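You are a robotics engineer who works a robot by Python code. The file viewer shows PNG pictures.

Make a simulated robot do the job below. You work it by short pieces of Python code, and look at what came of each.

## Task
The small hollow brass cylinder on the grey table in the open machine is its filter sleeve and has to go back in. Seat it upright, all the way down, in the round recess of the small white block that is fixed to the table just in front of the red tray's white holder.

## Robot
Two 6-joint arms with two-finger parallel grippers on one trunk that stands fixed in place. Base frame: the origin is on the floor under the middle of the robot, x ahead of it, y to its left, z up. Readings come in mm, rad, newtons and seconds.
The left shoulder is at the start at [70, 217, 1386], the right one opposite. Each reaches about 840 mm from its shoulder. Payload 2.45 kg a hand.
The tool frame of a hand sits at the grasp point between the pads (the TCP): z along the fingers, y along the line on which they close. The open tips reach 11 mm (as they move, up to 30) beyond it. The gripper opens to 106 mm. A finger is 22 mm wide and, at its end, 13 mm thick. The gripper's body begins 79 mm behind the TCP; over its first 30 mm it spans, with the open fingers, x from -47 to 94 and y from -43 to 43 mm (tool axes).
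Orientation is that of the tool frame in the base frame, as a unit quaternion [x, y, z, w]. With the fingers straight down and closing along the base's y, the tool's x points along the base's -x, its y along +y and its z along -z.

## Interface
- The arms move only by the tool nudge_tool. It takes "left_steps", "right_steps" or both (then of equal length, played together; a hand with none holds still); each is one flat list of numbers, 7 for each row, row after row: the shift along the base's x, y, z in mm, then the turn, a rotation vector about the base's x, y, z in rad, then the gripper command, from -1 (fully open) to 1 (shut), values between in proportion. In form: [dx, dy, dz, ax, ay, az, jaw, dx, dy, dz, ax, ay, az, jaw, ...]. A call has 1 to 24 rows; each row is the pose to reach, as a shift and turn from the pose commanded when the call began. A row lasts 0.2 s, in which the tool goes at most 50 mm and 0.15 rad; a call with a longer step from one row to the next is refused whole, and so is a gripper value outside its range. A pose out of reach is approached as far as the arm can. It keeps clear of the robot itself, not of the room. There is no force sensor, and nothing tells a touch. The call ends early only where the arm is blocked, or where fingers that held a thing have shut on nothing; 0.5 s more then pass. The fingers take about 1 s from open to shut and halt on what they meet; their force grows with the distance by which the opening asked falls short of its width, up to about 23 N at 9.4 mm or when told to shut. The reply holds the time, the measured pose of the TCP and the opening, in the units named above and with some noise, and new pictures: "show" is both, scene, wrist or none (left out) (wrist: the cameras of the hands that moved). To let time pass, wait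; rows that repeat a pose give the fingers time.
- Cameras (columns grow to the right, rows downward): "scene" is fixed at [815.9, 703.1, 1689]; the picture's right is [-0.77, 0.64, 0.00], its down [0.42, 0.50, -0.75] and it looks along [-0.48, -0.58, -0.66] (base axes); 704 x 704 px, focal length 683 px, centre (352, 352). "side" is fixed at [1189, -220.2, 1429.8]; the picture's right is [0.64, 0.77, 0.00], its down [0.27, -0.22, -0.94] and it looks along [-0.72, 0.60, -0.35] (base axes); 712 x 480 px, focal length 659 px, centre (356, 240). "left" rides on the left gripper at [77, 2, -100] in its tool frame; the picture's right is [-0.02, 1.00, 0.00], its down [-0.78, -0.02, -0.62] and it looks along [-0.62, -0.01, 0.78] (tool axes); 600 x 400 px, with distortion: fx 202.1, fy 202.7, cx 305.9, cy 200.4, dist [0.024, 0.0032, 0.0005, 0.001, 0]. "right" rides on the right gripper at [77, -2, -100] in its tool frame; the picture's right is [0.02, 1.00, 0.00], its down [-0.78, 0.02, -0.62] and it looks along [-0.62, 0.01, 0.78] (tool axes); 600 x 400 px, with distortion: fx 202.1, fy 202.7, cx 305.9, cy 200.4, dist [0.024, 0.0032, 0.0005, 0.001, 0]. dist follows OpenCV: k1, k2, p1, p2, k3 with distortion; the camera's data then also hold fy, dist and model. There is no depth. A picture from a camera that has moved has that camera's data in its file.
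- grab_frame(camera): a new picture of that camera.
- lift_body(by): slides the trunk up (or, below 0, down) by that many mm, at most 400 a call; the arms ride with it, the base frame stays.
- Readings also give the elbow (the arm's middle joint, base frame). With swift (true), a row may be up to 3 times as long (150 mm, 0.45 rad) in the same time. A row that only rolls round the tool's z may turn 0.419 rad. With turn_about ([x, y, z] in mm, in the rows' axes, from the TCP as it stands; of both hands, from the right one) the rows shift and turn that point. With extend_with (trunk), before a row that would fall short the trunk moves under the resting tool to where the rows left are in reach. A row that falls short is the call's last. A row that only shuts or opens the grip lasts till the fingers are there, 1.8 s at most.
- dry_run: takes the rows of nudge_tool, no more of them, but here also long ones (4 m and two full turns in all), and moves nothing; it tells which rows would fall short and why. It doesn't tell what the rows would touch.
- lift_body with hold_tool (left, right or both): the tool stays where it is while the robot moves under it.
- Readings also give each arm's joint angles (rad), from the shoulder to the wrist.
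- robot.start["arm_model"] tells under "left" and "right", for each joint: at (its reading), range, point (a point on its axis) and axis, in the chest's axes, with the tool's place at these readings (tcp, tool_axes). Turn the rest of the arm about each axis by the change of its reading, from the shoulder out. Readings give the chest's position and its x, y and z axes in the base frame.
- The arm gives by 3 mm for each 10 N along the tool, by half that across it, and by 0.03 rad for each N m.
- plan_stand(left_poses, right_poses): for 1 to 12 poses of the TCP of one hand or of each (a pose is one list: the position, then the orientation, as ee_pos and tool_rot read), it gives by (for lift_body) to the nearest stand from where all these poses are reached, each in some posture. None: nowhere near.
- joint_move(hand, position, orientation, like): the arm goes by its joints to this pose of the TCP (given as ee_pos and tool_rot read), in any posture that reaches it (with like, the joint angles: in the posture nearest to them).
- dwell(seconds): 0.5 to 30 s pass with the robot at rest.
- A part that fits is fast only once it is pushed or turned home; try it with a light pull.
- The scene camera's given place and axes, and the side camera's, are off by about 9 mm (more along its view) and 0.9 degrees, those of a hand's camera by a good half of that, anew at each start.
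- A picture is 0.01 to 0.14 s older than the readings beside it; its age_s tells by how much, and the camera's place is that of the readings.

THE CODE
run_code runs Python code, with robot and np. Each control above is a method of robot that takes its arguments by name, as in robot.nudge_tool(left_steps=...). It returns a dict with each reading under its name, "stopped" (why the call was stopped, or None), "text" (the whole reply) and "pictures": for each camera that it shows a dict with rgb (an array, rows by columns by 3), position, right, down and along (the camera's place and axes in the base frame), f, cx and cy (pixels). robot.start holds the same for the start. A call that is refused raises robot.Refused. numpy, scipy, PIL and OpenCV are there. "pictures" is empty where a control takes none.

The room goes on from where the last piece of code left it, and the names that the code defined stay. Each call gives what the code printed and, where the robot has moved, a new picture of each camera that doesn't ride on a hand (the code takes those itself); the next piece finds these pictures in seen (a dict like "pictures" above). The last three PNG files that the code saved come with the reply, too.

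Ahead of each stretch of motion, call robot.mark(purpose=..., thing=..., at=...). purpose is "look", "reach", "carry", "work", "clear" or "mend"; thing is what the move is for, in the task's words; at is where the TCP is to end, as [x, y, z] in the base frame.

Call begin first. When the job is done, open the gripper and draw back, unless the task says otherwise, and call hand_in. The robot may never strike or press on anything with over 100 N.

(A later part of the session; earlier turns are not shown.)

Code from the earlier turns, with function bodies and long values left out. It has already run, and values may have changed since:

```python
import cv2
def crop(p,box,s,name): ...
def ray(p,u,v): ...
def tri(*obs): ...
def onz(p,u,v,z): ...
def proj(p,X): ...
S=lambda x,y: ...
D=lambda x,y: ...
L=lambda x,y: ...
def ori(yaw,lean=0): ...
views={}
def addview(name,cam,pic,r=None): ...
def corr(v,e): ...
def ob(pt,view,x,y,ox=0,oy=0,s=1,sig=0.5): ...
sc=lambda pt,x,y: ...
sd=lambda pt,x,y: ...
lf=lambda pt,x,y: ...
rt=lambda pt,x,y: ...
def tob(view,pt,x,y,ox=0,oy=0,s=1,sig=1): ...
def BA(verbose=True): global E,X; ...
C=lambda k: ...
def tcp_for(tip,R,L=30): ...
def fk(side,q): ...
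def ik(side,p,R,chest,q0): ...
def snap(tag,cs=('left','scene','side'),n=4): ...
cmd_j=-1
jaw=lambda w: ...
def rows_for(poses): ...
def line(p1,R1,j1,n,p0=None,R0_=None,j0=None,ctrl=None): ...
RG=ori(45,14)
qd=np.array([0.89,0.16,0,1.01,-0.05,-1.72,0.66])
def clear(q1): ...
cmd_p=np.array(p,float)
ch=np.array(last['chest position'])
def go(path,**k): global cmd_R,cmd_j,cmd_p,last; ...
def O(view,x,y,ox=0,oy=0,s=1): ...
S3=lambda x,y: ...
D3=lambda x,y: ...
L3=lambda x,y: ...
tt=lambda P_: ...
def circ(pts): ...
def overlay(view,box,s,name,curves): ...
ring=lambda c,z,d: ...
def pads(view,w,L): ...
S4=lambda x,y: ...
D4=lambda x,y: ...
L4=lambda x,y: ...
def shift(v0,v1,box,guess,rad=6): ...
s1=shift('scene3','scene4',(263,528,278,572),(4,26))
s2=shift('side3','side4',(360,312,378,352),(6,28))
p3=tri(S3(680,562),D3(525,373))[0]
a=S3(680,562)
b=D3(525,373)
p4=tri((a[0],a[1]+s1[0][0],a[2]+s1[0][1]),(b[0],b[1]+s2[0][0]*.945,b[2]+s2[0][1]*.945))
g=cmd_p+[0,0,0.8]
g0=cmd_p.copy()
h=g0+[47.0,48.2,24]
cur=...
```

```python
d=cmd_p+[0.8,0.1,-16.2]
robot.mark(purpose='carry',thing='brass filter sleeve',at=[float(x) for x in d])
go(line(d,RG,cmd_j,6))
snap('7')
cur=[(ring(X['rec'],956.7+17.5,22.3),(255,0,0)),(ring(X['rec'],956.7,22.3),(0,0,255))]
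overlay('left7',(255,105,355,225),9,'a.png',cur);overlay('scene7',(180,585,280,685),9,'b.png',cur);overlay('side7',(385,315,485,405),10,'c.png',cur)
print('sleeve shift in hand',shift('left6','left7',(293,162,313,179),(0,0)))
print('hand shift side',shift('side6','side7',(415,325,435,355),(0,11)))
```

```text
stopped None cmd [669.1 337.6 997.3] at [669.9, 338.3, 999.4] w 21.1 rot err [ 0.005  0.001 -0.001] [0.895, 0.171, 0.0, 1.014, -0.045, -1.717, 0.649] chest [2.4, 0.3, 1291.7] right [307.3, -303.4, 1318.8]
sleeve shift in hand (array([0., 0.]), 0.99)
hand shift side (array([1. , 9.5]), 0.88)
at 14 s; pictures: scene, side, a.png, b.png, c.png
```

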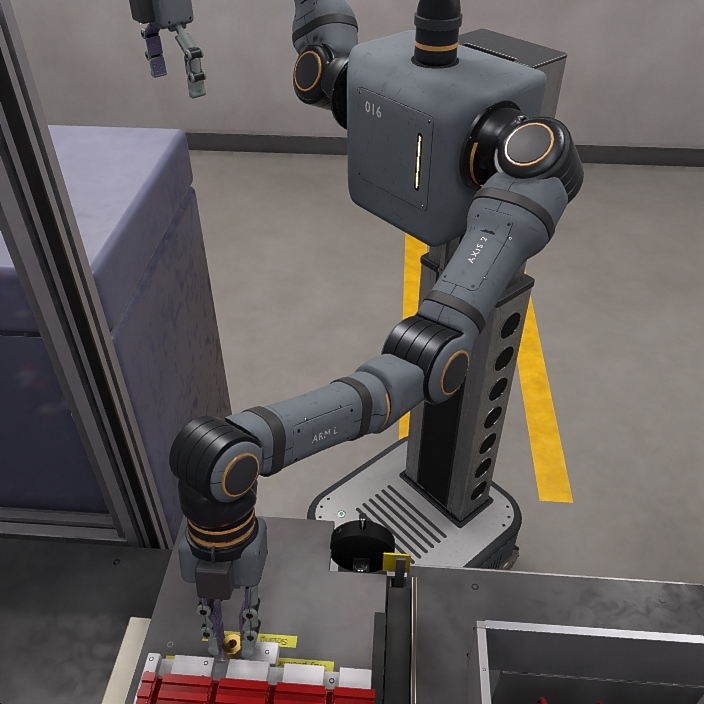

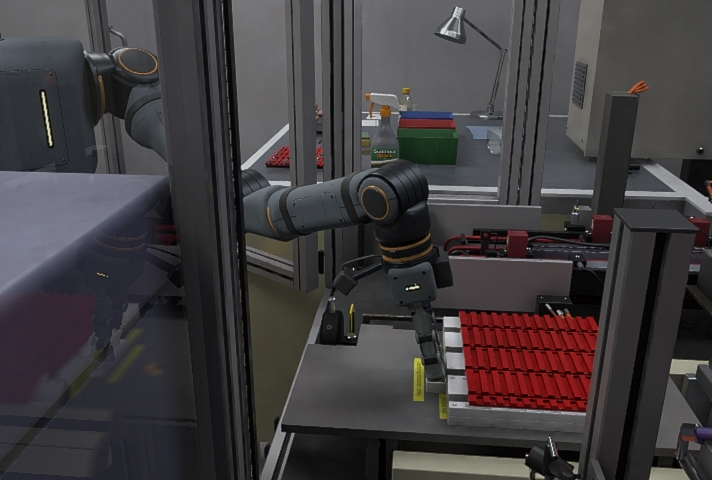

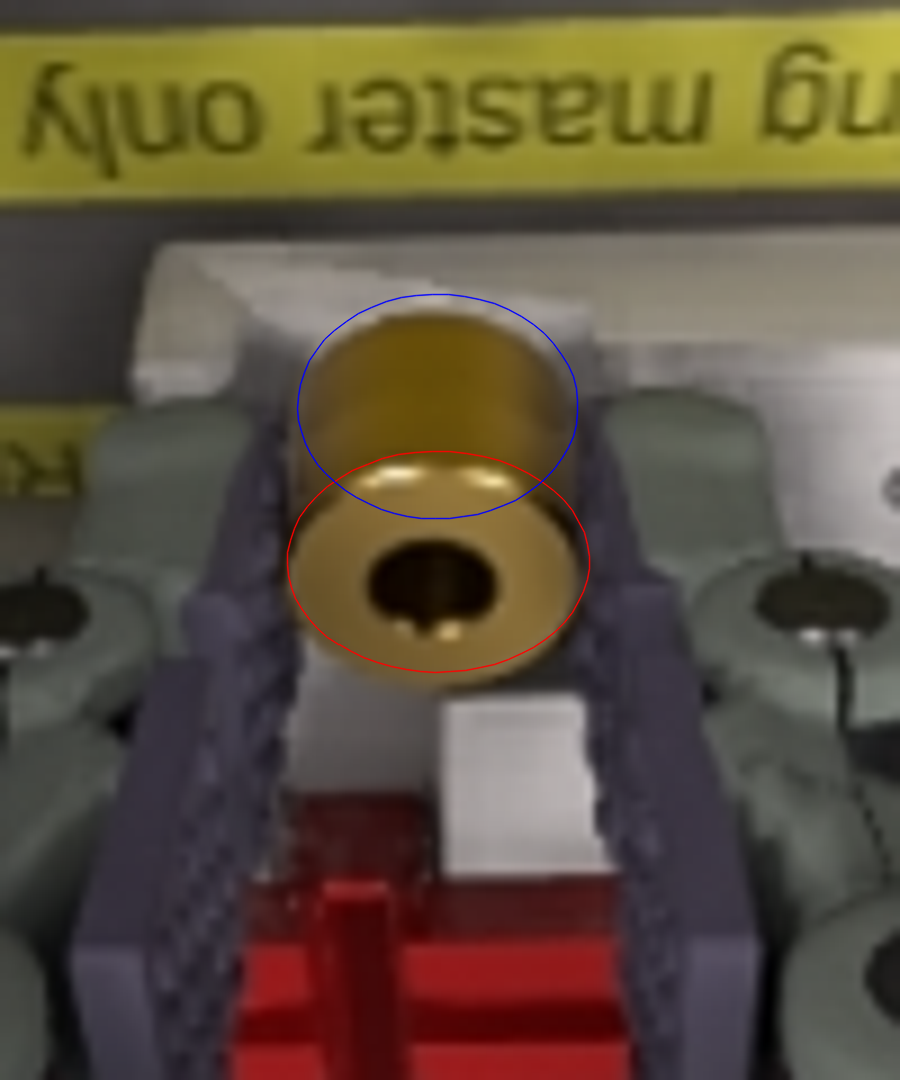

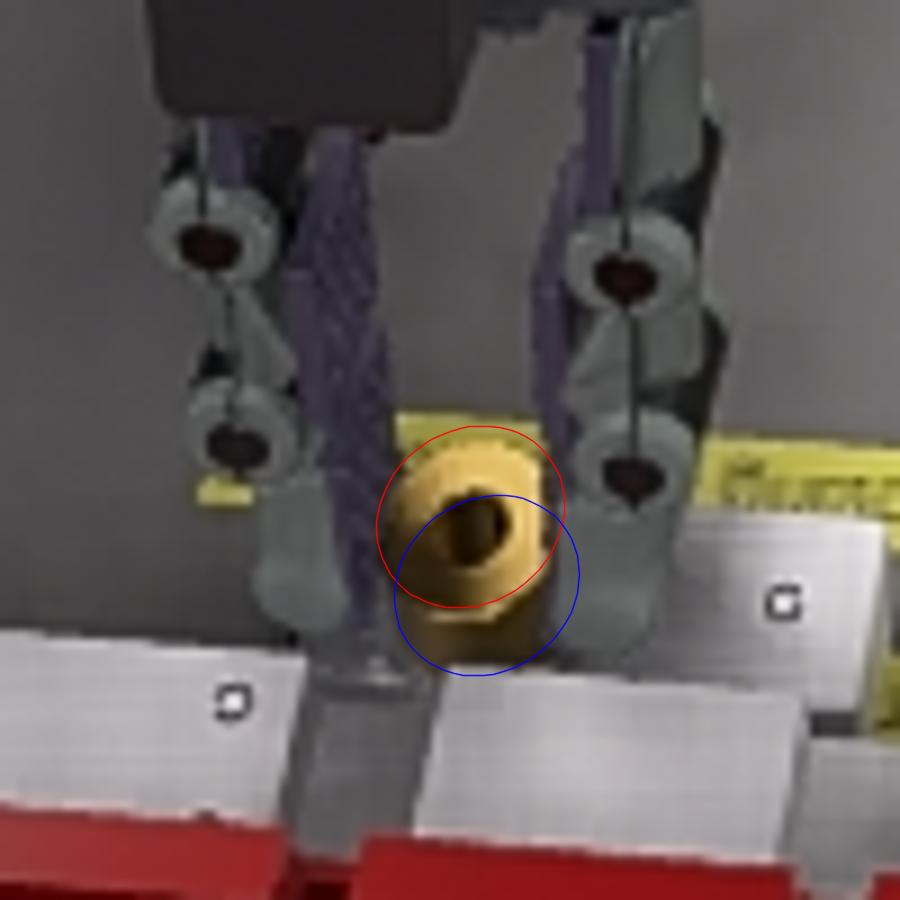

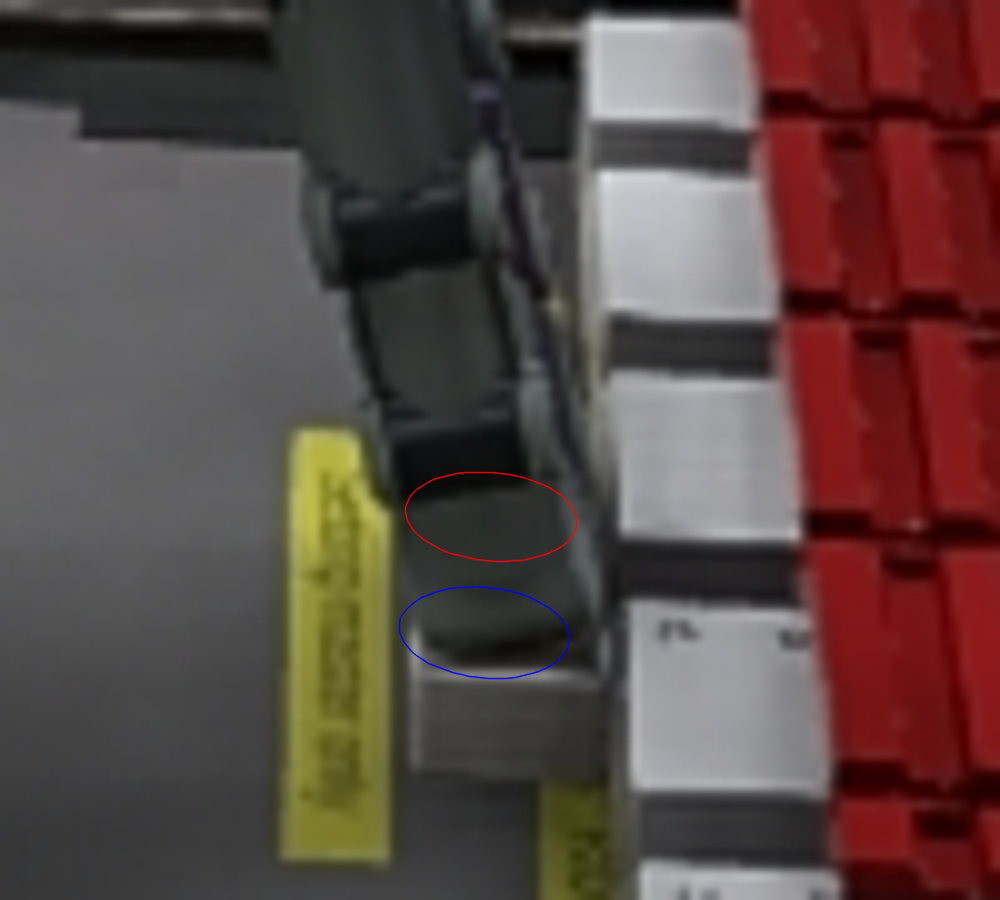

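```python
o=cmd_p+[0.3,0.3,1.6]
up=cmd_p+[-18,5,100];Ru=ori(45,20)
path=[(o,RG,cmd_j),(o,RG,jaw(44))]+line(up,Ru,jaw(70),7,p0=o,j0=jaw(44),ctrl=o+[0,0,55])
print(ik('left',up,Ru,ch,qd))
t=robot.dry_run(left_steps=rows_for(path))['text'];print(t)
if 'every row' in t:
    robot.mark(purpose='clear',thing='brass filter sleeve',at=[float(x) for x in up])
    go(path)
    snap('8')
    overlay('left8',(255,50,355,150),9,'a.png',[]);overlay('scene8',(180,585,280,685),9,'b.png',cur);overlay('side8',(385,315,485,405),10,'c.png',cur)
```

```text
(array([ 0.92,  0.18, -0.  ,  1.28, -0.11, -1.92,  0.61]), np.float64(0.0), array([ 321.,  269., 1135.]))
every row is in reach
stopped None cmd [ 651.1  342.6 1097.3] at [651.4, 342.3, 1097.8] w 68.6 rot err [ 0.001 -0.001  0.003] [0.913, 0.178, 0.0, 1.292, -0.112, -1.929, 0.609] chest [3.0, 0.4, 1291.6] right [307.6, -303.7, 1319.5]
at 17 s; pictures: scene, side, a.png, b.png, c.png
```

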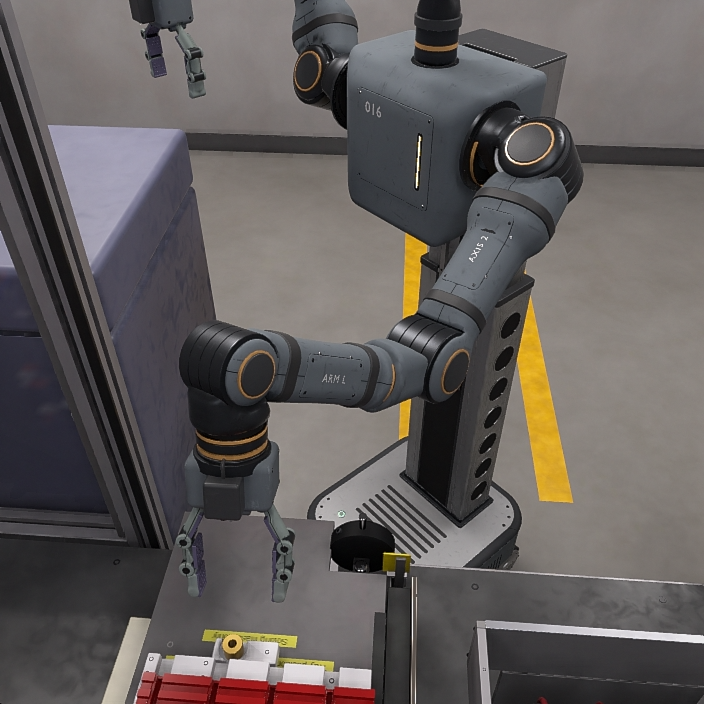

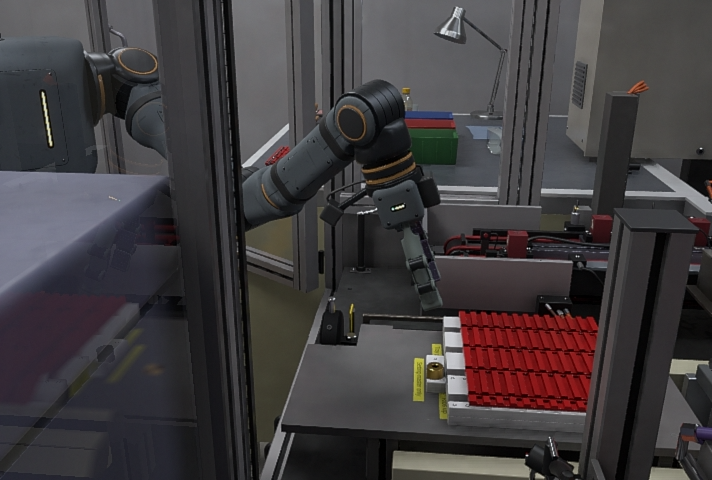

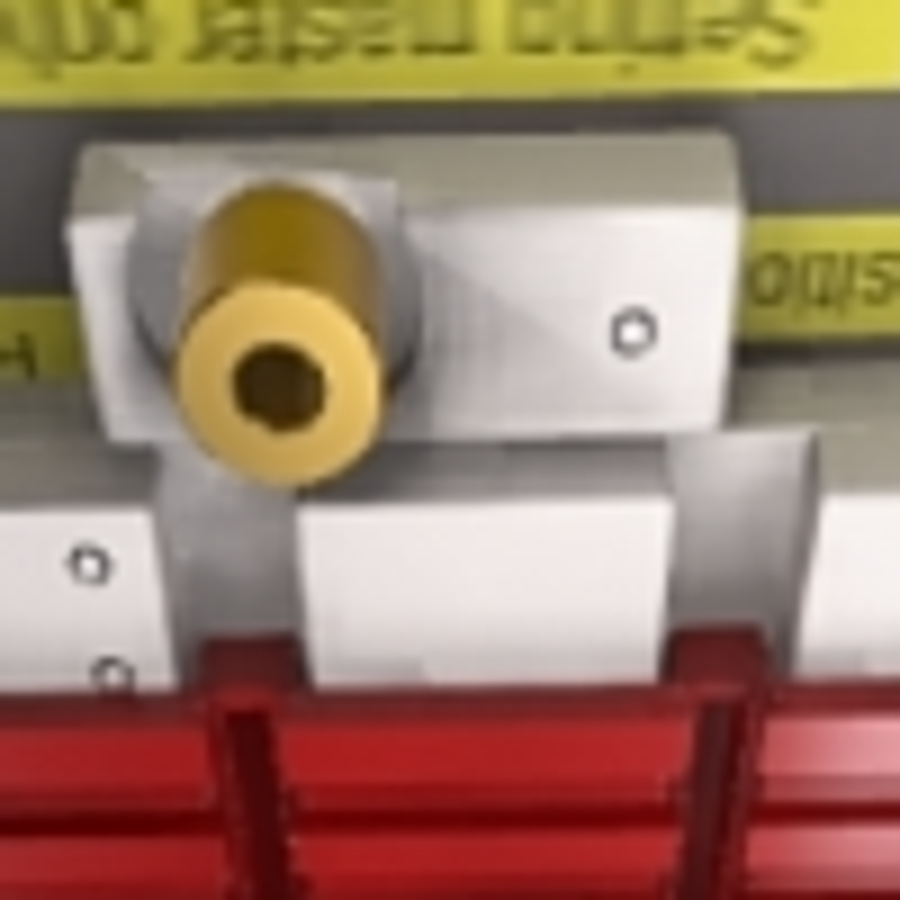

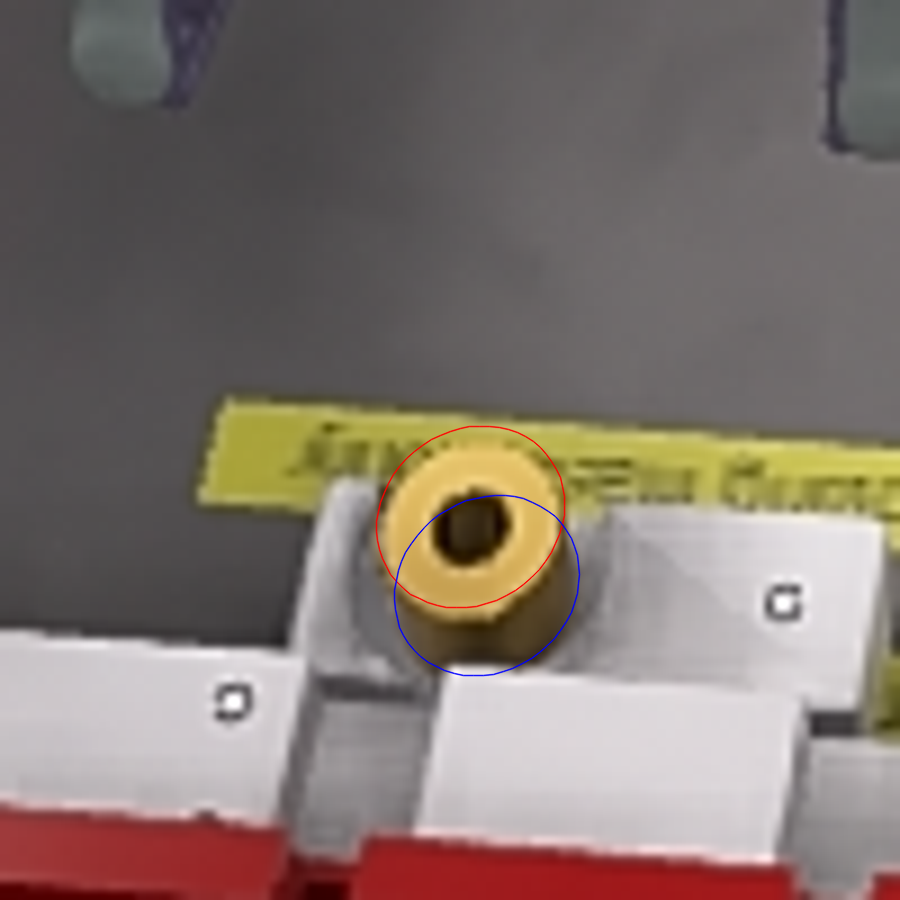

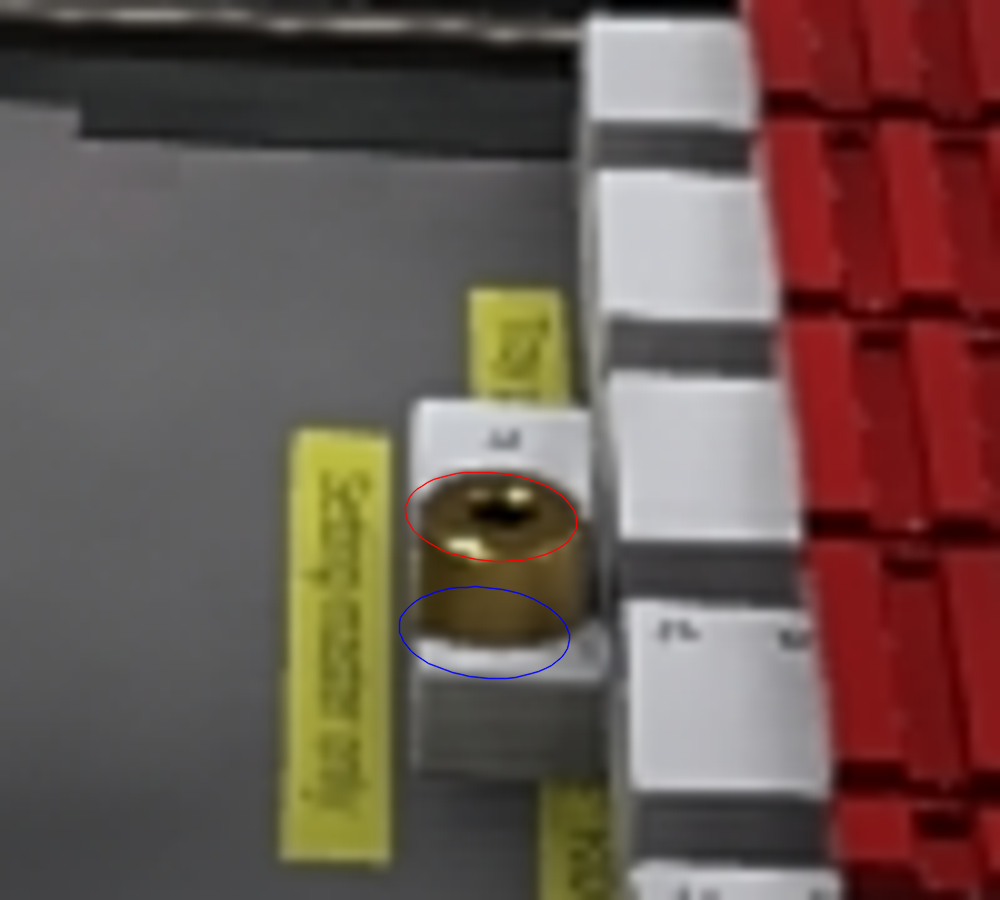

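```python
p_,e=tri(O('scene8',471,528,180,585,9),O('side8',502,510,385,315,10))
print(p_,e,'offset',(p_-X['rec'])[:2].round(1),'bottom',p_[2]-(X['sl'][2]-947),'floor',X['rec'][2].round(1),'block top',X['bFL'][2].round(1))
```

```text
[675.7 344.4 974.7] [0.2, 0.2] offset [0.7 1.6] bottom 957.234338328013 floor 957.1 block top 963.0
at 17 s; pictures: none, as the robot has not moved
```

Request:
hand_in()

```text
Handed in.
```

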